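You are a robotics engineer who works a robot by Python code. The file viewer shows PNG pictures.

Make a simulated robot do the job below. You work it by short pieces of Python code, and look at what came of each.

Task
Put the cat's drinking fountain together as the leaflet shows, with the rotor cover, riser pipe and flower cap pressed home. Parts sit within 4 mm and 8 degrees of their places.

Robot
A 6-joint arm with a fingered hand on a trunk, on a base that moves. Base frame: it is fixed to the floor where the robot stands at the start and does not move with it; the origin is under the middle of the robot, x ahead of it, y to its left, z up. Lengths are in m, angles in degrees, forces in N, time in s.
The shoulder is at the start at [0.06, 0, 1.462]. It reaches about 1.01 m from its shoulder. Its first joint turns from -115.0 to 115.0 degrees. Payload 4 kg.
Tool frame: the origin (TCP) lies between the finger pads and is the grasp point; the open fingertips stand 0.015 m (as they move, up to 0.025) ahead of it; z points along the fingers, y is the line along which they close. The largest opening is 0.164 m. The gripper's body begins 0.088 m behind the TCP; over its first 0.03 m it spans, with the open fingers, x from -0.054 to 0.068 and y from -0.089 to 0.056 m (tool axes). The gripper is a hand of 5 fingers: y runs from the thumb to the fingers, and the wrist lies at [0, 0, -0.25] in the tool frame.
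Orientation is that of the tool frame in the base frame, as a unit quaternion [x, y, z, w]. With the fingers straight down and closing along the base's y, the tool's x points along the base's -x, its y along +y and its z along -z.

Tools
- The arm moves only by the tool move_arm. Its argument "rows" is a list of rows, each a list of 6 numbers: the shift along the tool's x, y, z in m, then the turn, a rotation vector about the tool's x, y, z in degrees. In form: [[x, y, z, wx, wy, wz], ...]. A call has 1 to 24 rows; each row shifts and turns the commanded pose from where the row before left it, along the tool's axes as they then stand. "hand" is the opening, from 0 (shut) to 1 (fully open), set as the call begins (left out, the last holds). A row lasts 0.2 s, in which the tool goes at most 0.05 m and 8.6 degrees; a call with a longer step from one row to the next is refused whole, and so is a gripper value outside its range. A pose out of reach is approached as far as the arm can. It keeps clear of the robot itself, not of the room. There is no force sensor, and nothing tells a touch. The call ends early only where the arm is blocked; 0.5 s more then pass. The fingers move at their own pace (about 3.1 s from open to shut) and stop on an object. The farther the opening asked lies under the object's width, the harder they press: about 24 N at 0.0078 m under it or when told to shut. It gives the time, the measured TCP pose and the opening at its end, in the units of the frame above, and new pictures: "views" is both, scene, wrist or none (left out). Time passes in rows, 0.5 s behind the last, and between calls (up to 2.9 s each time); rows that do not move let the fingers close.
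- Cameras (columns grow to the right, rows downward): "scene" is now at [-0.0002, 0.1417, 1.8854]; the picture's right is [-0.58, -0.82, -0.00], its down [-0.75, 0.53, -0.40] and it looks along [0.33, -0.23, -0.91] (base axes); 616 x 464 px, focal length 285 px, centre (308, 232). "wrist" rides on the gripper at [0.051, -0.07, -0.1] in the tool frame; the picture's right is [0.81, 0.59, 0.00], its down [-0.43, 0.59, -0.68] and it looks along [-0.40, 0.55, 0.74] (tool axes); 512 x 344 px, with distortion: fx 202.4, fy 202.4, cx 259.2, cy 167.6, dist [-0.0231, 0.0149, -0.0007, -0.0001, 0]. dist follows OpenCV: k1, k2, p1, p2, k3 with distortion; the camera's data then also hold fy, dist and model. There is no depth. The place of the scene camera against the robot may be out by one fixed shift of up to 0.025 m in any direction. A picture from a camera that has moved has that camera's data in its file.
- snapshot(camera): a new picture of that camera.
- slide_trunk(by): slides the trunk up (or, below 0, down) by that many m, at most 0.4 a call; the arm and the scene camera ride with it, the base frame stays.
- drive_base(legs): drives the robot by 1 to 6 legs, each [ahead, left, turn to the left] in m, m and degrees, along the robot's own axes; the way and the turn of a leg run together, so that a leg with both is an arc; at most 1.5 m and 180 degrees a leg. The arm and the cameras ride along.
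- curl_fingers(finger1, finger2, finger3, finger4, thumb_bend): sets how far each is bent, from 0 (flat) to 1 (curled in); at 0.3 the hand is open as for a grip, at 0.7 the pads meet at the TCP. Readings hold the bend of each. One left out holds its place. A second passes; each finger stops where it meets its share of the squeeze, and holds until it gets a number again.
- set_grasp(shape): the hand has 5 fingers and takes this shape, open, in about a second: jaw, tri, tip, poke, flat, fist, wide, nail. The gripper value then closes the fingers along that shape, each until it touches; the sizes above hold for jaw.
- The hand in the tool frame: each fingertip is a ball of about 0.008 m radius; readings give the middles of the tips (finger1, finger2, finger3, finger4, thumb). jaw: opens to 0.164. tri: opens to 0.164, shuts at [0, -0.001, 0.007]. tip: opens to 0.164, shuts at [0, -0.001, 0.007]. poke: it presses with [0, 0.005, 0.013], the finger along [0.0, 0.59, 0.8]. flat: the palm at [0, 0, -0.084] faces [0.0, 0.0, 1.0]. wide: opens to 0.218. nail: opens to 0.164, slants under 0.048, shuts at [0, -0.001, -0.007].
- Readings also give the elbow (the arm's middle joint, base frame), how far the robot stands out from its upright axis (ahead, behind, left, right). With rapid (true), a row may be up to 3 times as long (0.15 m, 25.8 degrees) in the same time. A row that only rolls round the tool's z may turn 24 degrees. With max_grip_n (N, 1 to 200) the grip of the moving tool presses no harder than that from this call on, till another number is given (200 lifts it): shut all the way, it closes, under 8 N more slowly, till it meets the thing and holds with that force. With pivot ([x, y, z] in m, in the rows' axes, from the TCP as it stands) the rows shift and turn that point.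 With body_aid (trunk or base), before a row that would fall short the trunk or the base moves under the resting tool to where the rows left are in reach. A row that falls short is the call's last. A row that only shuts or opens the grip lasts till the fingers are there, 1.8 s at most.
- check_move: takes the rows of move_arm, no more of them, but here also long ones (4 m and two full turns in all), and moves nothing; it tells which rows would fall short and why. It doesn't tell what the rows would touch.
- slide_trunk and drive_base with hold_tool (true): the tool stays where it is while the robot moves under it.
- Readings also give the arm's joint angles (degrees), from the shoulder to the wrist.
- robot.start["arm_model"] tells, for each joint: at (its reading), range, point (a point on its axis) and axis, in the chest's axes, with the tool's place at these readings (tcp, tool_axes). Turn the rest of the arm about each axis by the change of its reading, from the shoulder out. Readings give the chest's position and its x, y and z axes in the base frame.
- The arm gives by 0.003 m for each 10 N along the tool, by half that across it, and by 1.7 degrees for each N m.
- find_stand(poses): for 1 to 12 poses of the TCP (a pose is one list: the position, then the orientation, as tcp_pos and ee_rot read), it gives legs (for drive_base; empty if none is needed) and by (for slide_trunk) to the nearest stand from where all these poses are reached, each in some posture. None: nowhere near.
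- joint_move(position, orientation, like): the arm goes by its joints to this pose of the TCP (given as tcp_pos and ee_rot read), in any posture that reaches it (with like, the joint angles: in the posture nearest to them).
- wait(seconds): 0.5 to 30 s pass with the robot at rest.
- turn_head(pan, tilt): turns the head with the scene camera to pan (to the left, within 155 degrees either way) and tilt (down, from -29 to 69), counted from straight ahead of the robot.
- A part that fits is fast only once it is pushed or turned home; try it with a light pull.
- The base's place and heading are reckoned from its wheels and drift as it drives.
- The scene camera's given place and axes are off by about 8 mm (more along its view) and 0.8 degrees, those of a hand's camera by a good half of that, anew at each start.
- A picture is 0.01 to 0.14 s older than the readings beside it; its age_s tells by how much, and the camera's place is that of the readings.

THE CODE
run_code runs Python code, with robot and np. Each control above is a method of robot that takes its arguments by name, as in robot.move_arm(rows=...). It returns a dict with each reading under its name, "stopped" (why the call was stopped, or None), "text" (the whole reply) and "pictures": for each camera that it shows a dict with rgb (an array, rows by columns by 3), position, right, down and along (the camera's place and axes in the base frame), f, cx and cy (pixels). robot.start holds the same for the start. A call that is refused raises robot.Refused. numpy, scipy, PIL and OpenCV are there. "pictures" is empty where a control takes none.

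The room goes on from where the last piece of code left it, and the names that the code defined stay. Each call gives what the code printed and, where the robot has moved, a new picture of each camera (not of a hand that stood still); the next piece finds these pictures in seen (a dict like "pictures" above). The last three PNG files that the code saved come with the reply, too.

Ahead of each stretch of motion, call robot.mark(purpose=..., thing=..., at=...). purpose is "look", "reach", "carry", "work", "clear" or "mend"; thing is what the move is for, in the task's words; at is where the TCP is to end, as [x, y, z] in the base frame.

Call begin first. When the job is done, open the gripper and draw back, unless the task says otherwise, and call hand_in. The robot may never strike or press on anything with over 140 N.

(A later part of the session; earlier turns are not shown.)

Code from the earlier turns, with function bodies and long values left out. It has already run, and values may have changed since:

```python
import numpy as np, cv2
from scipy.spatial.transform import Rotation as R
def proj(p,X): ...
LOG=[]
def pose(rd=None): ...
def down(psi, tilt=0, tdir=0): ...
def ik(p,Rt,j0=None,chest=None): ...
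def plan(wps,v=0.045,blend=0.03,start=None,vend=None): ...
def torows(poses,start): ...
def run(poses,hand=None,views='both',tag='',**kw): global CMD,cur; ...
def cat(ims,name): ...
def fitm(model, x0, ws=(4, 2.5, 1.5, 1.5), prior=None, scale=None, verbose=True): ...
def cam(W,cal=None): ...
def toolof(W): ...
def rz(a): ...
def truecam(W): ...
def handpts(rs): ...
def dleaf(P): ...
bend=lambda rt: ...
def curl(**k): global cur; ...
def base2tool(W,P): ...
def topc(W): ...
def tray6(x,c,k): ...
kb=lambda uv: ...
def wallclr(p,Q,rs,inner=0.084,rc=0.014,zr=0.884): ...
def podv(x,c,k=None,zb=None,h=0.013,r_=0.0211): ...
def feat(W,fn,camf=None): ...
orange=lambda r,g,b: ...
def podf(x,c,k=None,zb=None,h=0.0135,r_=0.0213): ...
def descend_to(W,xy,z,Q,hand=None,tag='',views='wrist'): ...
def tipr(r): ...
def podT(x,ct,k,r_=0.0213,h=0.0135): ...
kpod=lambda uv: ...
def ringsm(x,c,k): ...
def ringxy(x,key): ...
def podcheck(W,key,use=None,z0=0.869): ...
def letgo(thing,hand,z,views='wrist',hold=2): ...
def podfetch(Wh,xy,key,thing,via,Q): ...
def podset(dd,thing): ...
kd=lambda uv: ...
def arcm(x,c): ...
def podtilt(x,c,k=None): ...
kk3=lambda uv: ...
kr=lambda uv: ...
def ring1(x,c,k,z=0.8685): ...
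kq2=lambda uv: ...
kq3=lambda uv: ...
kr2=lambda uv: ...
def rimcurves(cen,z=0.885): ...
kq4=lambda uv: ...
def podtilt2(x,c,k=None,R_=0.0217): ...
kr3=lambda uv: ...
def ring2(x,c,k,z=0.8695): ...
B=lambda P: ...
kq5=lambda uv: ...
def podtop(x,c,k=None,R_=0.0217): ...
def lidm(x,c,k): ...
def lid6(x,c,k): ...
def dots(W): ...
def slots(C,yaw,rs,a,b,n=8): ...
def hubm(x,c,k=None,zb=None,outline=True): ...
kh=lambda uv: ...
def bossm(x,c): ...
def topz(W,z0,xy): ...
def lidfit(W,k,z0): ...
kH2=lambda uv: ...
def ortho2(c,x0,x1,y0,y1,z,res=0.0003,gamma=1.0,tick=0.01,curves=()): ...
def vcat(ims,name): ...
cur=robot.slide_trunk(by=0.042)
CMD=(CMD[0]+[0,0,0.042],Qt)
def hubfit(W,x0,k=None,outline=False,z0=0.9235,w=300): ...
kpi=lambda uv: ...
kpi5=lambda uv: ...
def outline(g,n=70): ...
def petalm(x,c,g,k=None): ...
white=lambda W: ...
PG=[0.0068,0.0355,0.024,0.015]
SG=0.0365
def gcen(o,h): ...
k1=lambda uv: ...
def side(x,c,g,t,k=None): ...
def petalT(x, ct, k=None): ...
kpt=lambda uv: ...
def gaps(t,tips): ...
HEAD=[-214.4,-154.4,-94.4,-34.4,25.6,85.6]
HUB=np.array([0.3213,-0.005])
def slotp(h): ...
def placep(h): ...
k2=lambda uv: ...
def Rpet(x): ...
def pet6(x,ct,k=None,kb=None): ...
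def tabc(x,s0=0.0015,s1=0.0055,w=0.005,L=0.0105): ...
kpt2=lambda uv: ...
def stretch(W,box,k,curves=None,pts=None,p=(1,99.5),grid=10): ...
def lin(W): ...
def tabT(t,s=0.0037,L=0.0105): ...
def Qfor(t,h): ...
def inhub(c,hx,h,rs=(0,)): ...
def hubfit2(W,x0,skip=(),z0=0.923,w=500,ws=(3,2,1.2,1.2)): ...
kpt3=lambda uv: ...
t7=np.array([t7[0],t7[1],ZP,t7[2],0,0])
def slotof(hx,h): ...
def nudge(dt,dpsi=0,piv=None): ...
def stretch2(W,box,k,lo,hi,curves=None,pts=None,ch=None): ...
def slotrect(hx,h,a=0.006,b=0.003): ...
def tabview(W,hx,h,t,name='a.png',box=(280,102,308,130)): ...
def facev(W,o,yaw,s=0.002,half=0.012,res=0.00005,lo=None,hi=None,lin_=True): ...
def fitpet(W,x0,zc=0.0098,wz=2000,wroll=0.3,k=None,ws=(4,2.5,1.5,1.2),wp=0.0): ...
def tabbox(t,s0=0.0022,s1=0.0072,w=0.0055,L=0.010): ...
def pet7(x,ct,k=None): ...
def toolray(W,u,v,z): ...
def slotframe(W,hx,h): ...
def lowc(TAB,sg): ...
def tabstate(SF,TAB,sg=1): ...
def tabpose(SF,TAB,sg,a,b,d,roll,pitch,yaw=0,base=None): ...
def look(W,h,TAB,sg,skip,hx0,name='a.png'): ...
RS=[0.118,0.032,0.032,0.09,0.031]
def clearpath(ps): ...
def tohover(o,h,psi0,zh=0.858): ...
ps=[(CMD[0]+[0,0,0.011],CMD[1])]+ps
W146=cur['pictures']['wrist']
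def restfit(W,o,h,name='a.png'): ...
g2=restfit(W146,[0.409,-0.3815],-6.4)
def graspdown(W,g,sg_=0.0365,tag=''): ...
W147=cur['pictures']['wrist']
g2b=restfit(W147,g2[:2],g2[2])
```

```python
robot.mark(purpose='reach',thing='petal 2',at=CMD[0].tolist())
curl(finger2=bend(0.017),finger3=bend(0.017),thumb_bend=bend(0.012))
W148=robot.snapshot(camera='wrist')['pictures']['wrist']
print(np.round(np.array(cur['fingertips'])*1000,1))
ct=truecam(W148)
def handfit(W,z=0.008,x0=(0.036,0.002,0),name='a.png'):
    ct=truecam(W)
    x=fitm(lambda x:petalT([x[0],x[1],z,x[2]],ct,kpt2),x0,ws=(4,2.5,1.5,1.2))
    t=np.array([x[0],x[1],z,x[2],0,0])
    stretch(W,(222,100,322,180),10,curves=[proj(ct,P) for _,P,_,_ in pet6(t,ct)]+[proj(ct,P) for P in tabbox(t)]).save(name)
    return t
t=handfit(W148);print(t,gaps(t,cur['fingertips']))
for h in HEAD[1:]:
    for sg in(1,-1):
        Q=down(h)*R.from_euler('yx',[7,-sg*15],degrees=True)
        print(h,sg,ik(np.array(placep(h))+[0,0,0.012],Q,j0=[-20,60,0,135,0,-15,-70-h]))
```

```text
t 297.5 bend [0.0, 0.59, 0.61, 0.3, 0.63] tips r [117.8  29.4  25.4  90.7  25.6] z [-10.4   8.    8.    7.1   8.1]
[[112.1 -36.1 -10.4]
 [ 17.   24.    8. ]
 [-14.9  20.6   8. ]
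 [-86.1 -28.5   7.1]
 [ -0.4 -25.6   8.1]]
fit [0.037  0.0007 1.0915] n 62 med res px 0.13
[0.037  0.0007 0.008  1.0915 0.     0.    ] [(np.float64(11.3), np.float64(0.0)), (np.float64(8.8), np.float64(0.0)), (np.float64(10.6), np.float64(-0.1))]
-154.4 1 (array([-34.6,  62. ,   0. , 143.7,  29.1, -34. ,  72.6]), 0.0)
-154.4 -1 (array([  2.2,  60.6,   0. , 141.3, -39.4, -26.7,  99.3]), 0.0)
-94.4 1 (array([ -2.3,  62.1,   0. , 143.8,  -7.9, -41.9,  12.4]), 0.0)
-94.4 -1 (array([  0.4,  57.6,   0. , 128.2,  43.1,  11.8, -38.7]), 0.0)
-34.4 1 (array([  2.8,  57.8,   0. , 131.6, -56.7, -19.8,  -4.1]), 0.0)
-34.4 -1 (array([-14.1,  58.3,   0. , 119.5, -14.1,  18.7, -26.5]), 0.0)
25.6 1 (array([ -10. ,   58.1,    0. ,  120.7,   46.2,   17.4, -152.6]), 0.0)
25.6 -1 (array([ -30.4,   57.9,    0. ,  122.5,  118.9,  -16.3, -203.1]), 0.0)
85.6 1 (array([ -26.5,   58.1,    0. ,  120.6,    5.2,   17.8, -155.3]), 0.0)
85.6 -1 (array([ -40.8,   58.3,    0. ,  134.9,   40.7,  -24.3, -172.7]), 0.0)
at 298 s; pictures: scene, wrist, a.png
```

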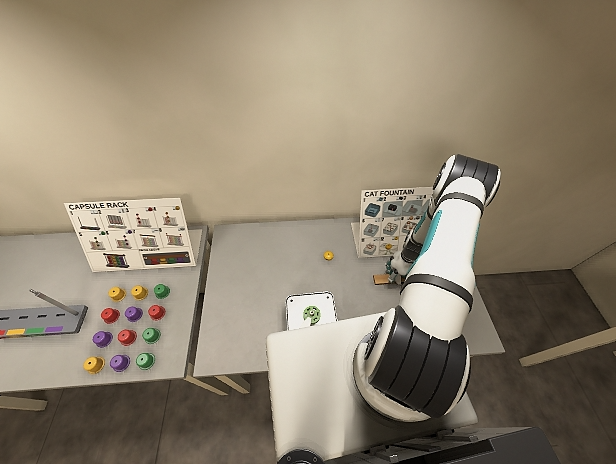

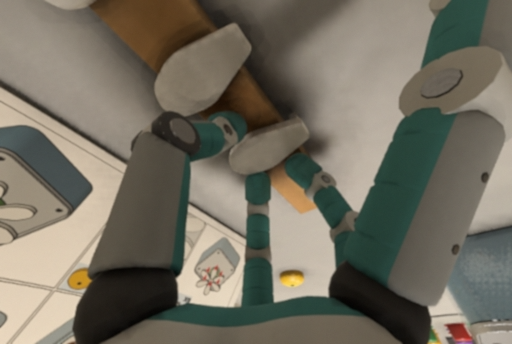

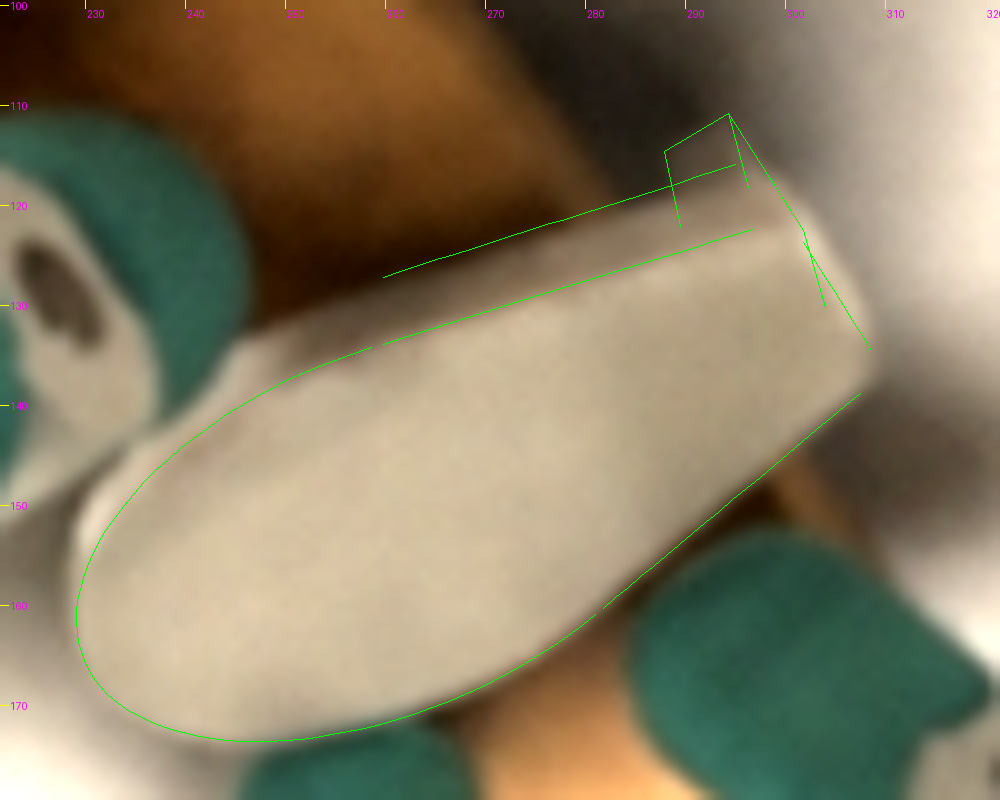

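```python
r=robot.snapshot(camera='wrist');W149=r['pictures']['wrist'];print(r.keys())
t=handfit(W149);print(t)
if 'fingertips' in r: print(np.round(np.array(r['fingertips'])*1000,1),r['time'])
for h in HEAD[1:]:
    for sg in(1,-1):
      for pit in (7,-7):
        j=np.array([-20,60,0,135,0,-15,-70-h]);out=[]
        for f in np.linspace(0,1,11):
            Q=down(h)*R.from_euler('yx',[pit*f,-sg*14*f],degrees=True)
            j,e=ik(np.array(placep(h))+[0,0,0.003+0.008*f],Q,j0=j);out.append(j[4:])
        print(h,sg,pit,[tuple(int(v) for v in out[i]) for i in(0,2,5,10)])
```

```text
dict_keys(['stopped', 'text', 'taken', 'pictures'])
fit [0.0372 0.0007 1.3927] n 62 med res px 0.13
[0.0372 0.0007 0.008  1.3927 0.     0.    ]
-154.4 1 7 [(0, -20, 81), (6, -23, 77), (14, -27, 75), (27, -34, 73)]
-154.4 1 -7 [(0, -20, 81), (9, -18, 75), (25, -16, 64), (61, -14, 36)]
-154.4 -1 7 [(0, -20, 81), (-8, -21, 85), (-19, -24, 90), (-36, -27, 97)]
-154.4 -1 -7 [(0, -20, 81), (-8, -17, 86), (-27, -12, 100), (-81, -10, 148)]
-94.4 1 7 [(0, -14, 11), (-2, -19, 13), (-5, -27, 14), (-8, -40, 12)]
-94.4 1 -7 [(0, -14, 11), (6, -18, 7), (12, -24, 5), (21, -34, 5)]
-94.4 -1 7 [(0, -14, 11), (-10, -10, 20), (-49, -5, 56), (-131, -10, 135)]
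-94.4 -1 -7 [(0, -14, 11), (4, -9, 8), (43, -2, -30), (162, -10, -148)]
-34.4 1 7 [(0, -7, -44), (-20, -8, -27), (-38, -12, -13), (-56, -18, -3)]
-34.4 1 -7 [(0, -7, -44), (-5, -11, -40), (-8, -19, -38), (-11, -31, -38)]
-34.4 -1 7 [(0, -7, -44), (23, -2, -68), (157, -5, -200), (166, -17, -207)]
-34.4 -1 -7 [(0, -7, -44), (29, -5, -72), (74, -7, -114), (107, -14, -142)]
25.6 1 7 [(0, -4, -95), (-58, -3, -39), (-116, -7, 15), (-134, -16, 28)]
25.6 1 -7 [(0, -4, -95), (-26, -6, -71), (-44, -10, -57), (-59, -18, -49)]
25.6 -1 7 [(0, -4, -95), (48, -3, -142), (97, -7, -188), (119, -15, -204)]
25.6 -1 -7 [(0, -4, -95), (20, -7, -114), (33, -12, -124), (44, -20, -129)]
85.6 1 7 [(0, -8, -147), (-5, -3, -142), (-170, -4, 21), (-175, -16, 26)]
85.6 1 -7 [(0, -8, -147), (-25, -6, -125), (-81, -6, -72), (-121, -13, -35)]
85.6 -1 7 [(0, -8, -147), (14, -11, -159), (26, -15, -167), (40, -23, -173)]
85.6 -1 -7 [(0, -8, -147), (1, -13, -148), (2, -21, -149), (3, -34, -150)]
at 298 s; pictures: a.png
```

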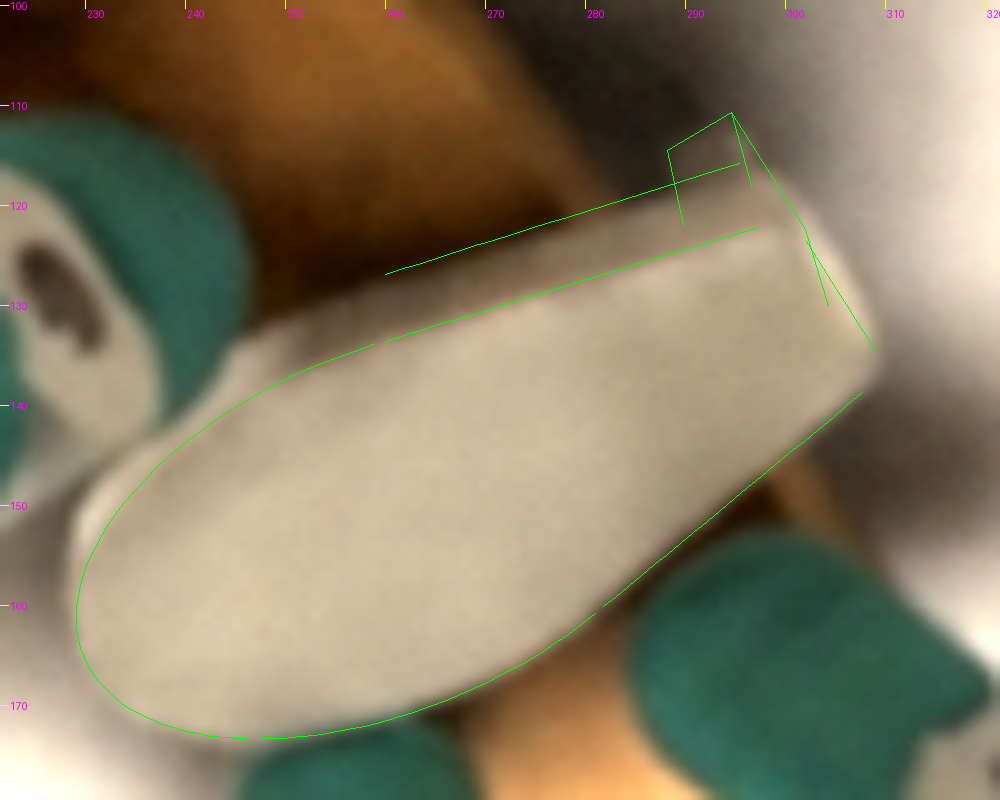

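```python
cur=robot.wait(seconds=0.8);print(cur['time'],cur['bend'],np.round(np.array(cur['fingertips'])*1000,1))
W149=robot.snapshot(camera='wrist')['pictures']['wrist']
t=handfit(W149);print(t,gaps(t,cur['fingertips']))
```

```text
298.5 [0.0, 0.59, 0.62, 0.3, 0.63] [[112.1 -36.1 -10.4]
 [ 17.   24.    8. ]
 [-14.2  18.2   7.9]
 [-86.1 -28.5   7.1]
 [  0.  -25.3   8.3]]
fit [0.0373 0.     1.4512] n 65 med res px 0.17
[0.0373 0.     0.008  1.4512 0.     0.    ] [(np.float64(12.0), np.float64(0.0)), (np.float64(7.3), np.float64(0.1)), (np.float64(9.5), np.float64(-0.3))]
at 298 s; pictures: scene, wrist, a.png
```

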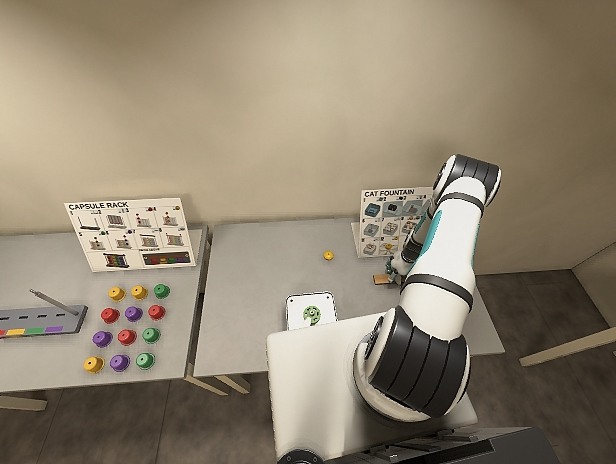

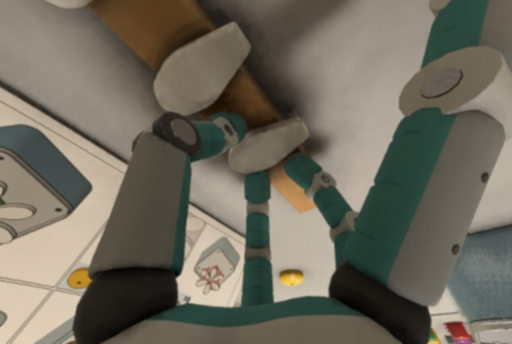

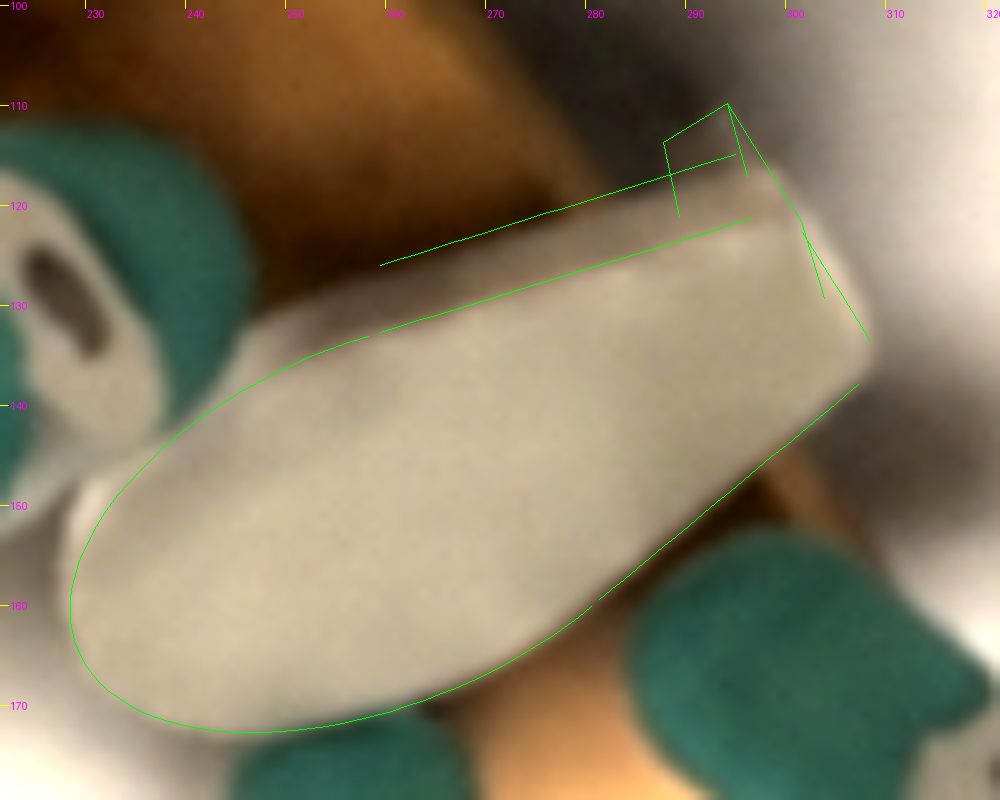

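```python
p,Q=CMD
ps=[(p+[0,0,dz],Q) for dz in(0.001,0.0016,0.0016,0.0016)]
robot.mark(purpose='reach',thing='petal 2',at=ps[-1][0].tolist())
run(ps,views='wrist',tag='petal2 close')
print(cur['time'],cur['bend'],np.round(np.array(cur['fingertips'])*1000,1))
W150=cur['pictures']['wrist']
t=handfit(W150,z=0.0095);print(t,gaps(t,cur['fingertips']))
```

```text
t 299.4 tcp [ 0.4469 -0.3859  0.8313] err mm [3.1 0.5 0.9] rot err [ 0.2 -0.2 -0.1] w 0.0987 j [37.6, 79.3, 0.0, 87.4, 1.6, 13.2, -122.9] chest z 1.4396 stopped None
299.4 [0.0, 0.59, 0.62, 0.3, 0.63] [[112.1 -36.1 -10.4]
 [ 17.   24.    8. ]
 [-14.2  18.2   7.9]
 [-86.1 -28.5   7.1]
 [  0.  -25.3   8.3]]
fit [0.0365 0.0009 1.6197] n 66 med res px 0.11
[0.0365 0.0009 0.0095 1.6197 0.     0.    ] [(np.float64(11.4), np.float64(1.5)), (np.float64(6.4), np.float64(1.6)), (np.float64(10.2), np.float64(1.2))]
at 299 s; pictures: scene, wrist, a.png
```

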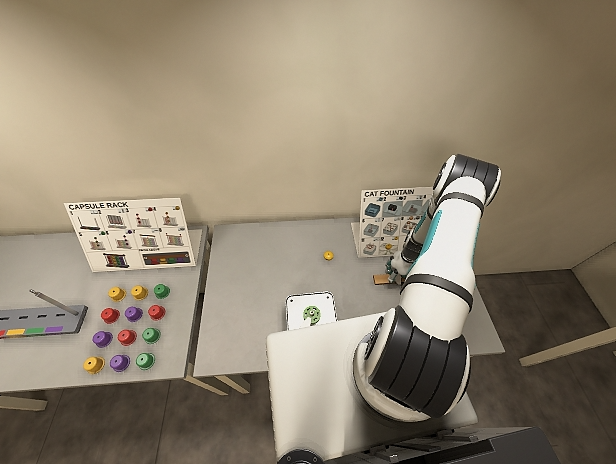

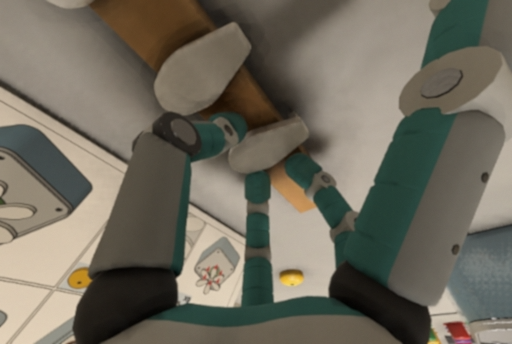

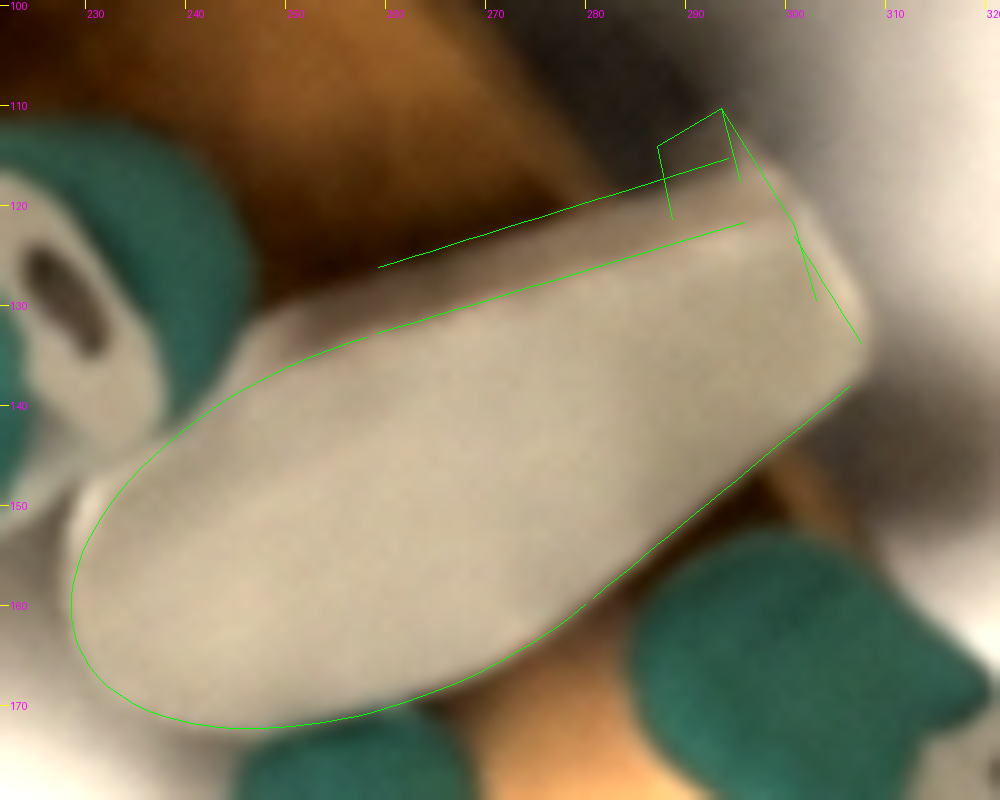

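```python
for w in (W147,W148,W149,W150):
    ct=truecam(w)
    x=fitm(lambda x:petalT(x,ct,lambda uv:uv[:,1]<100),[0.037,-0.060,0.008,0],ws=(5,3,1.5,1.2),verbose=False);print(np.round(x*[1000,1000,1000,1],2),np.round(toolof(w)[0],4))
for i in (117,118,119,120): print(LOG[i][0],LOG[i][1]['tcp_pos'],np.round(np.array(LOG[i][1]['fingertips'])[[1,2,4]]*1000,1).tolist())
cat([stretch(w,(190,90,340,210),4) for w in (LOG[119][1]['pictures']['wrist'],LOG[120][1]['pictures']['wrist'])],'b.png')
cat([stretch(w,(190,90,340,210),4) for w in (W147,W150)],'c.png')
```

```text
[ 36.82 -60.86   6.66  -0.2 ] [ 0.4444 -0.3855  0.831 ]
[ 37.3  -60.95   7.7   -0.12] [ 0.445  -0.3851  0.8312]
[ 37.24 -61.39   7.78  -0.18] [ 0.444  -0.3852  0.8305]
[ 37.32 -61.22   8.12  -0.12] [ 0.444  -0.3854  0.8308]
petal1 down [0.4546, -0.325, 0.8294] [[17.0, 24.2, 6.4], [-16.5, 24.2, 6.2], [-0.2, -29.8, 7.3]]
lift petal1 [0.4541, -0.3237, 0.8557] [[12.8, 17.9, 7.0], [-13.1, 19.4, 5.3], [-0.3, -23.8, 7.9]]
petal1 down2 [0.4544, -0.3264, 0.8301] [[17.8, 25.5, 7.4], [-18.2, 24.9, 6.4], [-0.1, -31.5, 7.6]]
lift petal1 [0.4538, -0.3256, 0.856] [[15.3, 20.8, 7.6], [-12.7, 19.6, 7.9], [0.4, -19.2, 10.9]]
at 299 s; pictures: b.png, c.png
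```

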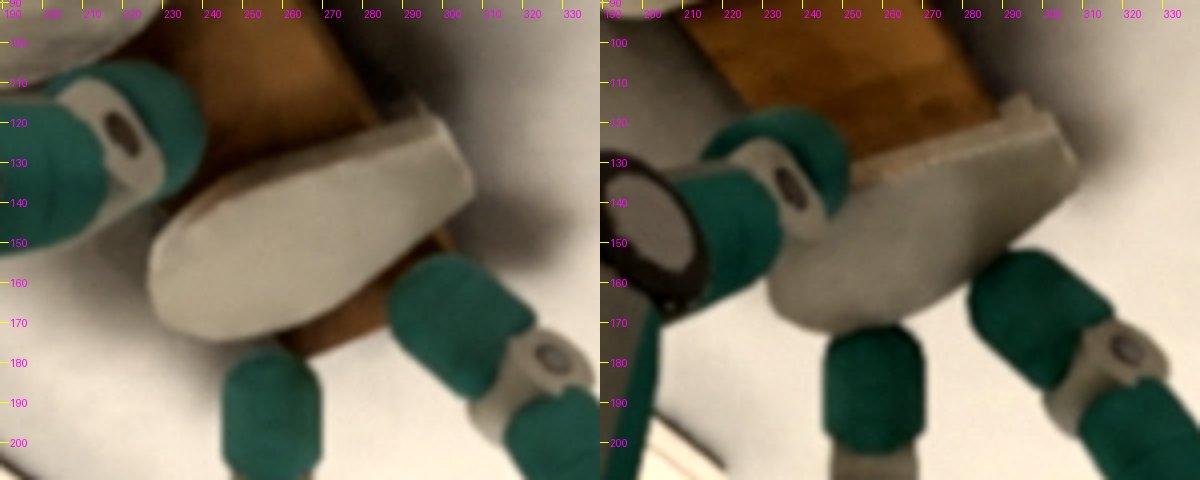

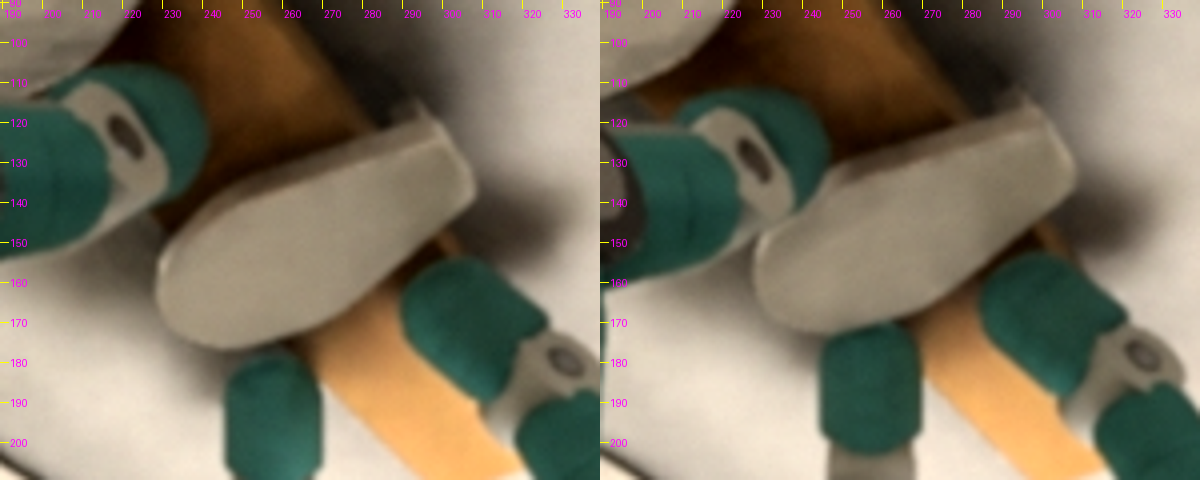

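```python
p,Q=CMD
ps=[(p+[0,0,dz],Q) for dz in(0.0009,0.0017,0.0017,0.0017)]
run(ps,views='wrist',tag='petal2 close2')
print(cur['time'],cur['bend'],np.round(np.array(cur['fingertips'])*1000,1))
W151=cur['pictures']['wrist']
t=handfit(W151,z=0.0095);print(t,gaps(t,cur['fingertips']))
x=fitm(lambda x:petalT(x,truecam(W151),lambda uv:uv[:,1]<100),[0.037,-0.060,0.008,0],ws=(5,3,1.5,1.2),verbose=False);print(np.round(x*[1000,1000,1000,1],2))
```

```text
t 300.3 tcp [ 0.4461 -0.3865  0.8327] err mm [ 2.3 -0.1  0.6] rot err [ 0.1 -0.1 -0.2] w 0.0987 j [37.5, 79.1, 0.0, 87.7, 0.9, 13.2, -122.2] chest z 1.4396 stopped None
300.3 [0.0, 0.59, 0.61, 0.3, 0.63] [[112.1 -36.1 -10.4]
 [ 17.   24.    8. ]
 [-15.7  18.8   9.4]
 [-86.1 -28.5   7.1]
 [  0.  -25.3   8.3]]
fit [0.037  0.0003 1.5513] n 62 med res px 0.14
[0.037  0.0003 0.0095 1.5513 0.     0.    ] [(np.float64(11.9), np.float64(1.5)), (np.float64(8.2), np.float64(0.1)), (np.float64(9.6), np.float64(1.2))]
[ 36.81 -60.98   9.41  -0.22]
at 300 s; pictures: scene, wrist, a.png
```

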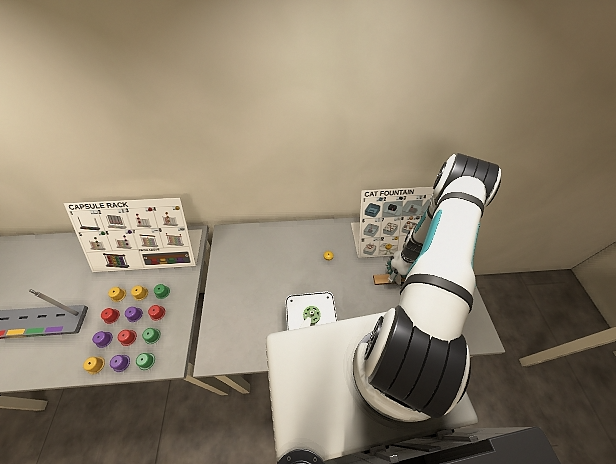

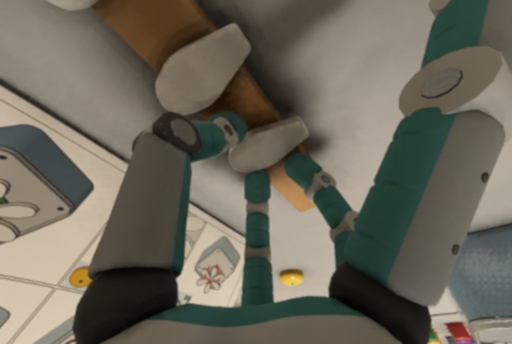

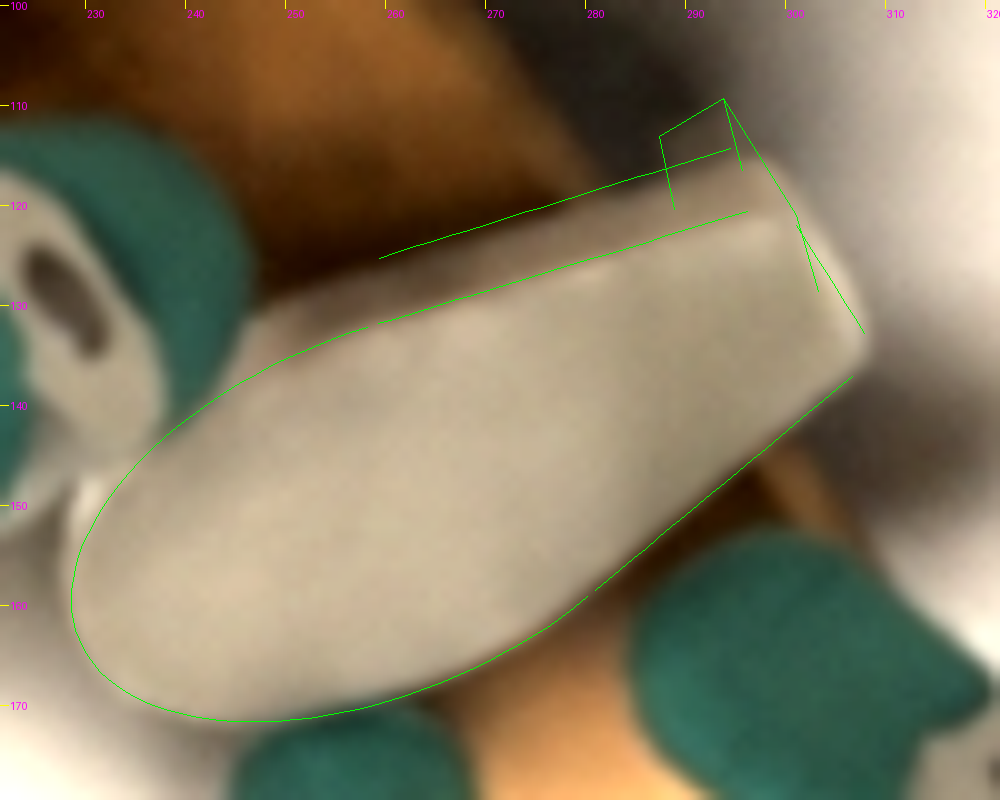

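```python
curl(finger2=bend(0.017),finger3=bend(0.017),thumb_bend=bend(0.012))
print(np.round(np.array(cur['fingertips'])*1000,1))
W152=robot.snapshot(camera='wrist')['pictures']['wrist']
t=handfit(W152,z=0.0095);print(t,gaps(t,cur['fingertips']))
```

```text
t 301.6 bend [0.0, 0.61, 0.63, 0.3, 0.67] tips r [117.8  24.4  21.2  90.7  18.6] z [-10.4   8.5   8.4   7.1   9.8]
[[112.1 -36.1 -10.4]
 [ 13.2  20.5   8.5]
 [-11.7  17.7   8.4]
 [-86.1 -28.5   7.1]
 [ -0.2 -18.6   9.8]]
fit [0.0382 0.0025 3.4642] n 66 med res px 0.18
[0.0382 0.0025 0.0095 3.4642 0.     0.    ] [(np.float64(6.1), np.float64(1.0)), (np.float64(5.4), np.float64(1.1)), (np.float64(3.9), np.float64(-0.3))]
at 302 s; pictures: scene, wrist, a.png
```

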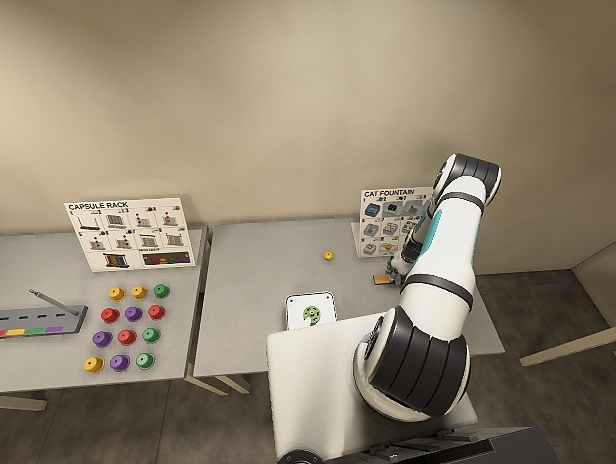

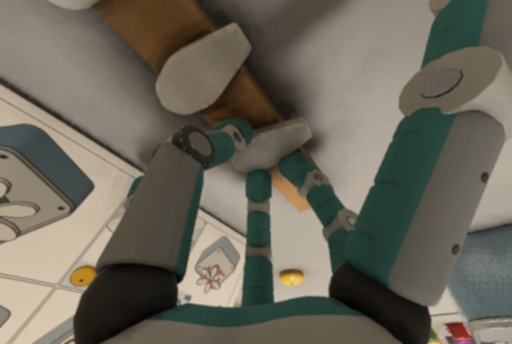

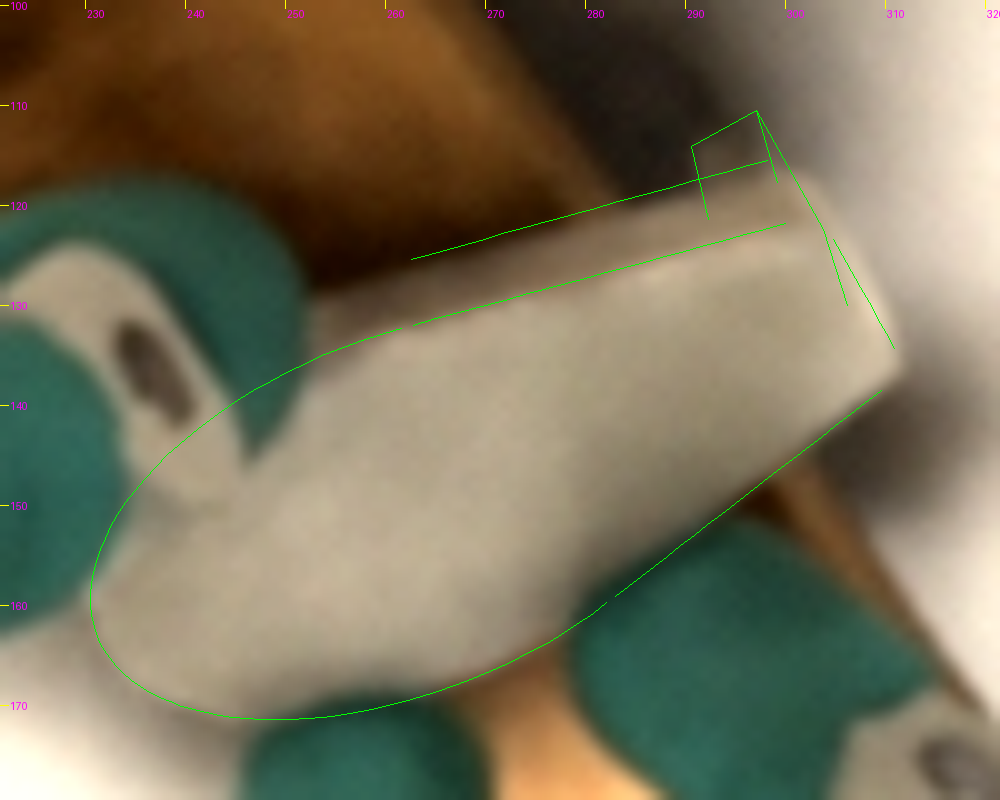

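```python
print(gaps(t7,LOG[120][1]['fingertips']))
p,Q=CMD
ps=[(p+[0,0,dz],Q) for dz in(0.002,0.008,0.02,0.03)]
robot.mark(purpose='carry',thing='petal 2',at=ps[-1][0].tolist())
run(ps,views='wrist',tag='petal2 lift')
print(cur['time'],cur['bend'],np.round(np.array(cur['fingertips'])*1000,1))
W153=cur['pictures']['wrist']
t=handfit(W153,z=0.0095,x0=(0.038,0.0025,3));print(t,gaps(t,cur['fingertips']))
cat([stretch(w,(210,90,330,200),5) for w in (LOG[120][1]['pictures']['wrist'],W153)],'b.png')
```

```text
[(np.float64(6.2), np.float64(2.2)), (np.float64(5.4), np.float64(1.9)), (np.float64(5.9), np.float64(-1.1))]
t 302.7 tcp [ 0.4454 -0.3874  0.8634] err mm [ 1.6 -1.   1.3] rot err [ 0.1 -0.1 -0.2] w 0.0999 j [37.6, 74.3, 0.0, 91.9, 0.8, 13.6, -122.1] chest z 1.4396 stopped None
302.7 [0.0, 0.61, 0.63, 0.3, 0.67] [[112.1 -36.1 -10.4]
 [ 13.2  20.5   8.5]
 [-11.7  17.7   8.4]
 [-86.1 -28.5   7.1]
 [ -0.2 -18.6   9.8]]
fit [ 0.0376  0.006  10.3169] n 58 med res px 0.27
[ 0.0376  0.006   0.0095 10.3169  0.      0.    ] [(np.float64(5.9), np.float64(1.0)), (np.float64(6.7), np.float64(1.1)), (np.float64(2.9), np.float64(-0.3))]
at 303 s; pictures: scene, wrist, a.png, b.png
```

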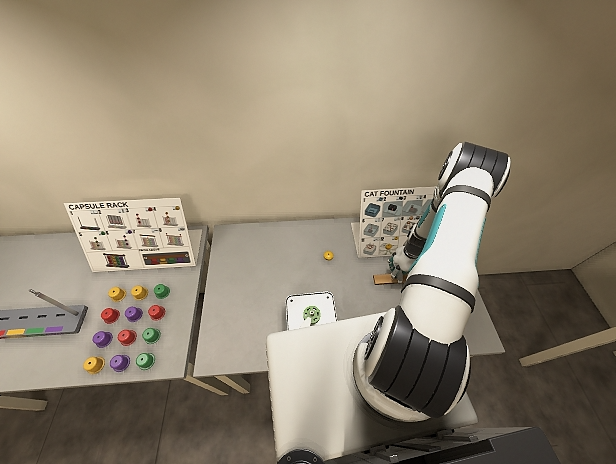

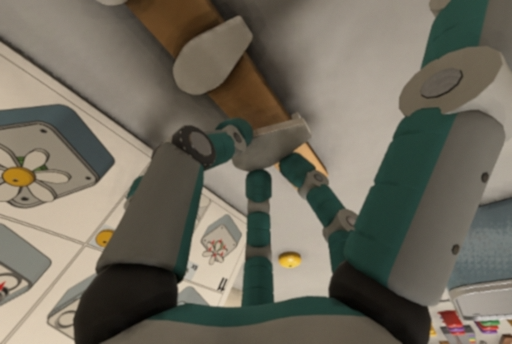

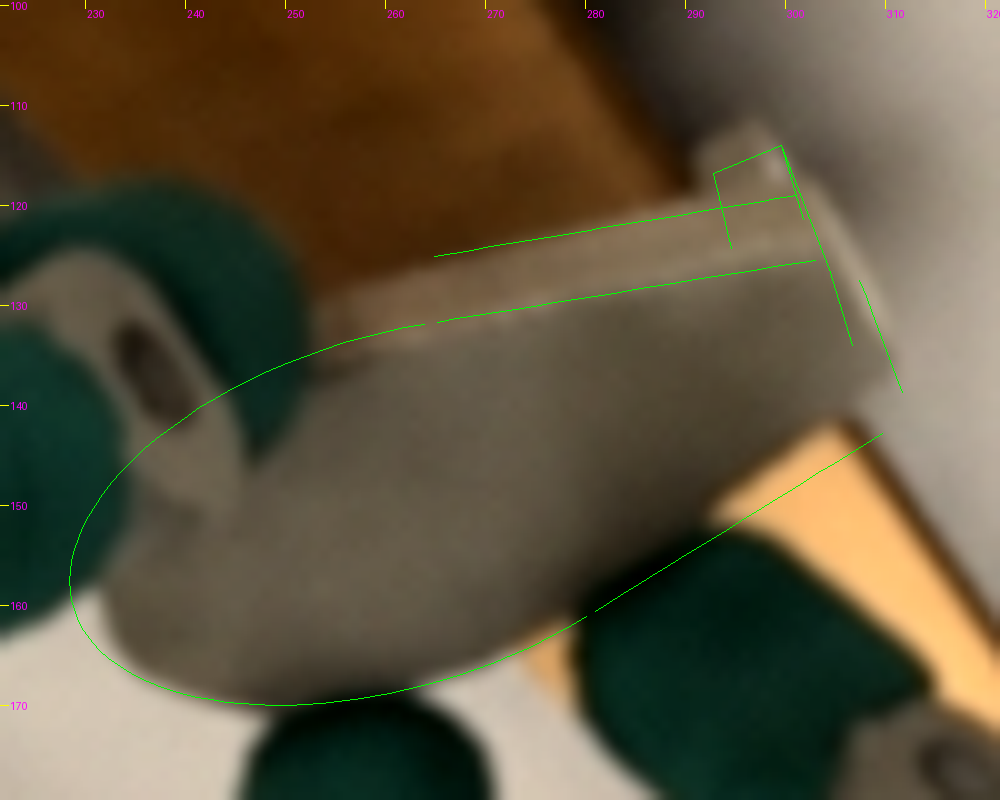

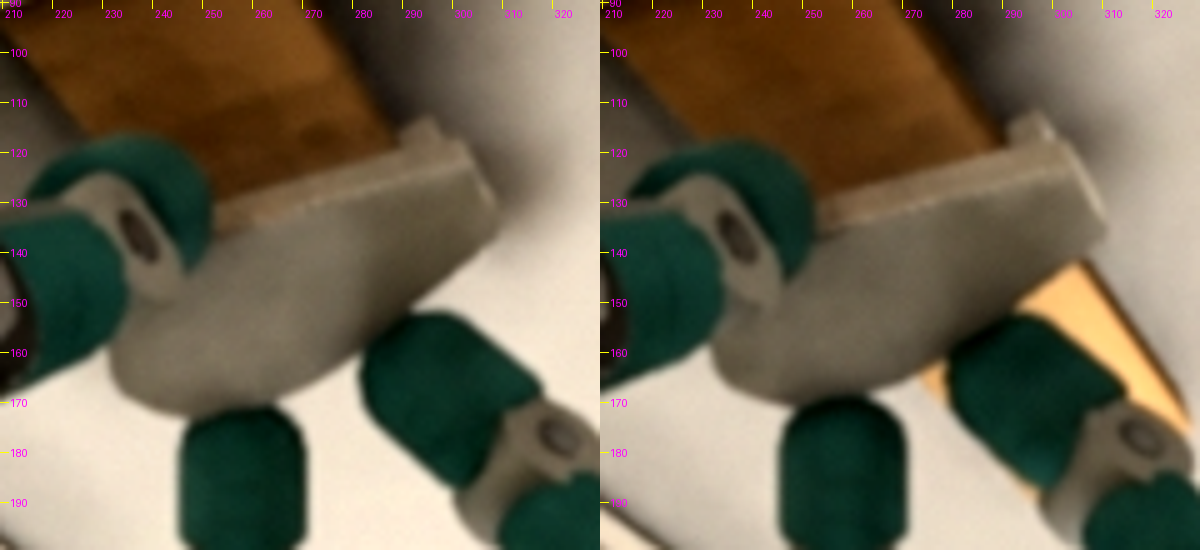

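```python
I0=(np.zeros(3),R.identity())
def SFbase(hx,h):
    sp,hh=slotof(hx,h);return sp,down(hh)
HX=np.array([0.3205,-0.006,0.9235,-36.3])
TAB=(toolray(W153,291.0,114.5,0.028),R.from_euler('yz',[0,3.5],degrees=True));print(TAB[0])
def toslot(h,TAB,sg,pit,psi0,roll=15,a=2.4,b=2.8,d=-6,err=(0.0015,-0.0005,0.0005),v=0.058):
    pf,Qf=tabpose(SFbase(HX,h),TAB,sg,a,b,d,roll,pit,base=I0);pf=pf-err
    p=CMD[0];psi1=h+3.5
    tilt=(down(psi1).inv()*Qf).as_rotvec()
    wps=[(np.r_[p[:2]+[-0.01,0.025],0.925],down(psi0+0.07*(psi1-psi0))),
         (np.r_[0.5*(p[:2]+pf[:2])+[-0.01,0],0.99],down(0.5*(psi0+psi1))),
         (np.r_[pf[:2]+[0,-0.012],0.99],down(psi1-0.04*(psi1-psi0))*R.from_rotvec(0.45*tilt)),
         (pf+[0,0,0.012],Qf),(pf,Qf)]
    return plan(wps,v=v,blend=0.02,vend=0.007)
def jtrace(ps):
    j=np.array(cur['joint angles']);out=[]
    for p,Q in ps: j,e=ik(p,Q,j0=j);out.append([int(v) for v in j[4:]])
    return out
sg=1
ps=toslot(-154.4,TAB,sg,7,-6.1);print(len(ps),clearpath(ps),ps[-1][0]);print(jtrace(ps))
print(robot.check_move(rows=torows(ps[:24],CMD))['text'])
```

```text
[ 0.0313 -0.0028  0.028 ]
19 (58, 13) [ 0.267  -0.023   0.9534]
[[0, 12, -116], [0, 11, -106], [0, 8, -95], [0, 6, -83], [0, 3, -72], [1, 1, -61], [-2, -1, -44], [-1, -3, -33], [-2, -7, -19], [0, -11, -6], [1, -16, 6], [3, -20, 19], [6, -23, 34], [10, -25, 49], [15, -26, 63], [23, -29, 68], [28, -31, 70], [31, -32, 71], [30, -32, 72]]
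would fall short: row 13, 14, 15, 16, 17 (row 13: joint 3 at its end (1 is at the shoulder); short by 0.011 m and 4.0 degrees; another posture of the arm reaches the last pose; with body_aid the robot looks for a place from which the rows are in reach)
fingertips at the last pose, as now bent (base frame): [[0.348, 0.063, 0.965], [0.291, -0.037, 0.952], [0.268, -0.047, 0.949], [0.183, -0.043, 0.931], [0.263, -0.01, 0.939]]
at 303 s; pictures: scene, wrist
```

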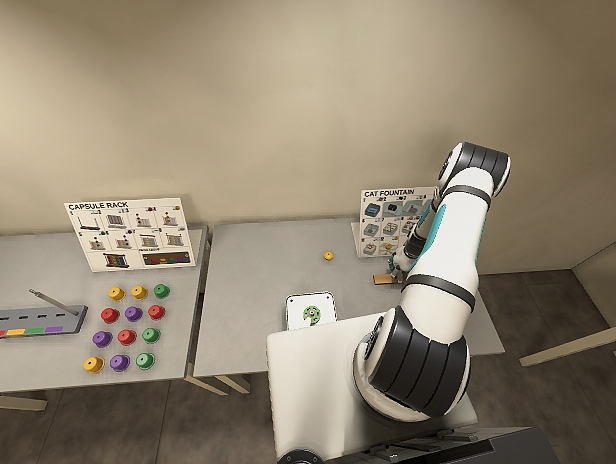

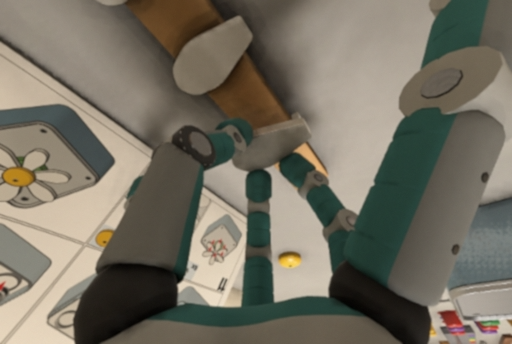

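```python
print([ (j['range']) for j in robot.start['arm_model']['joints']] if isinstance(robot.start['arm_model'],dict) and 'joints' in robot.start['arm_model'] else robot.start['arm_model'].keys())
def toslot(h,TAB,sg,pit,psi0,roll=15,a=2.4,b=2.8,d=-6,err=(0.0015,-0.0005,0.0005),v=0.058,zp=0.99,dpre=(0,-0.012),ft=0.45,dmid=(-0.01,0),lead=0.04):
    pf,Qf=tabpose(SFbase(HX,h),TAB,sg,a,b,d,roll,pit,base=I0);pf=pf-err
    p=CMD[0];psi1=h+3.5
    tilt=(down(psi1).inv()*Qf).as_rotvec()
    wps=[(np.r_[p[:2]+[-0.01,0.025],0.915],down(psi0+0.07*(psi1-psi0))),
         (np.r_[0.5*(p[:2]+pf[:2])+dmid,zp],down(0.55*psi1+0.45*psi0)),
         (np.r_[pf[:2]+dpre,zp],down(psi1-lead*(psi1-psi0))*R.from_rotvec(ft*tilt)),
         (pf+[0,0,0.005],Qf),(pf,Qf)]
    return plan(wps,v=v,blend=0.012,vend=0.006)
def jtrace(ps):
    j=np.array(cur['joint angles']);out=[]
    for p,Q in ps: j,e=ik(p,Q,j0=j);out.append([int(round(v)) for v in j[3:]])
    return out
ps=toslot(-154.4,TAB,sg,6,-6.1,roll=14,zp=0.968,dpre=(0.008,-0.008),ft=0.4,dmid=(0,0));print(len(ps),clearpath(ps),ps[-1][0]);print(jtrace(ps))
print(robot.check_move(rows=torows(ps[:24],CMD))['text'])
```

```text
dict_keys(['at', 'range', 'point', 'axis', 'slides', 'tcp', 'tool_axes'])
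19 (59, 16) [ 0.2675 -0.0231  0.954 ]
[[97, 0, 13, -116], [105, 0, 11, -105], [109, 0, 8, -94], [114, 0, 6, -82], [118, 1, 4, -71], [122, 2, 2, -60], [126, -4, -1, -42], [129, -1, -3, -33], [133, -1, -6, -19], [136, 0, -10, -6], [139, 1, -15, 8], [142, 4, -19, 22], [144, 6, -22, 37], [145, 10, -24, 53], [145, 14, -25, 66], [145, 22, -29, 68], [145, 26, -30, 70], [145, 29, -31, 71], [144, 30, -31, 71]]
every row is in reach
fingertips at the last pose, as now bent (base frame): [[0.349, 0.062, 0.965], [0.292, -0.038, 0.952], [0.268, -0.047, 0.95], [0.183, -0.042, 0.933], [0.263, -0.009, 0.94]]
at 303 s; pictures: scene, wrist
```

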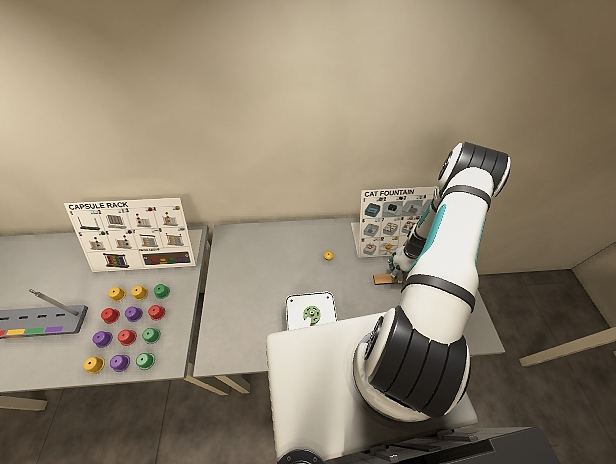

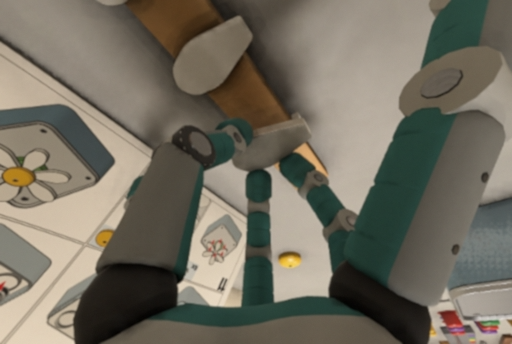

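```python
print(robot.start['arm_model']['range'])
robot.mark(purpose='carry',thing='petal 2',at=ps[-1][0].tolist())
run(ps,views='both',tag='petal2 over slot',rapid=True)
W154=cur['pictures']['wrist']
hx,SF=look(W154,-154.4,TAB,sg,[-214.4,-154.4],HX)
stretch(W154,(222,60,372,190),6,curves=[proj(truecam(W154),P) for _,P,_,_ in pet6(np.array([0.0382,0.0025,0.0095,3.5,0,0]),truecam(W154))]).save('b.png')
```

```text
[[-112.0, 112.0], [-18.0, 155.0], [0.0, 0.0], [2.0, 147.0], [-164.0, 164.0], [-81.0, 81.0], [-172.0, 172.0]]
t 307.5 tcp [ 0.2689 -0.0246  0.9556] err mm [ 1.4 -1.5  1.6] rot err [-0.3  0.1  0. ] w 0.1007 j [-34.8, 60.4, 0.0, 144.0, 29.9, -31.2, 70.1] chest z 1.4399 stopped None
fit [  0.3202  -0.0056   0.9232 -36.9802] n 72 med res px 0.1
hub [  0.3202  -0.0056   0.9232 -36.9802] state {'a': 2.31, 'b': 4.79, 'd': -5.62, 'pitch': 5.81, 'roll': 14.12, 'yaw': -0.82}
at 308 s; pictures: scene, wrist, a.png, b.png
```

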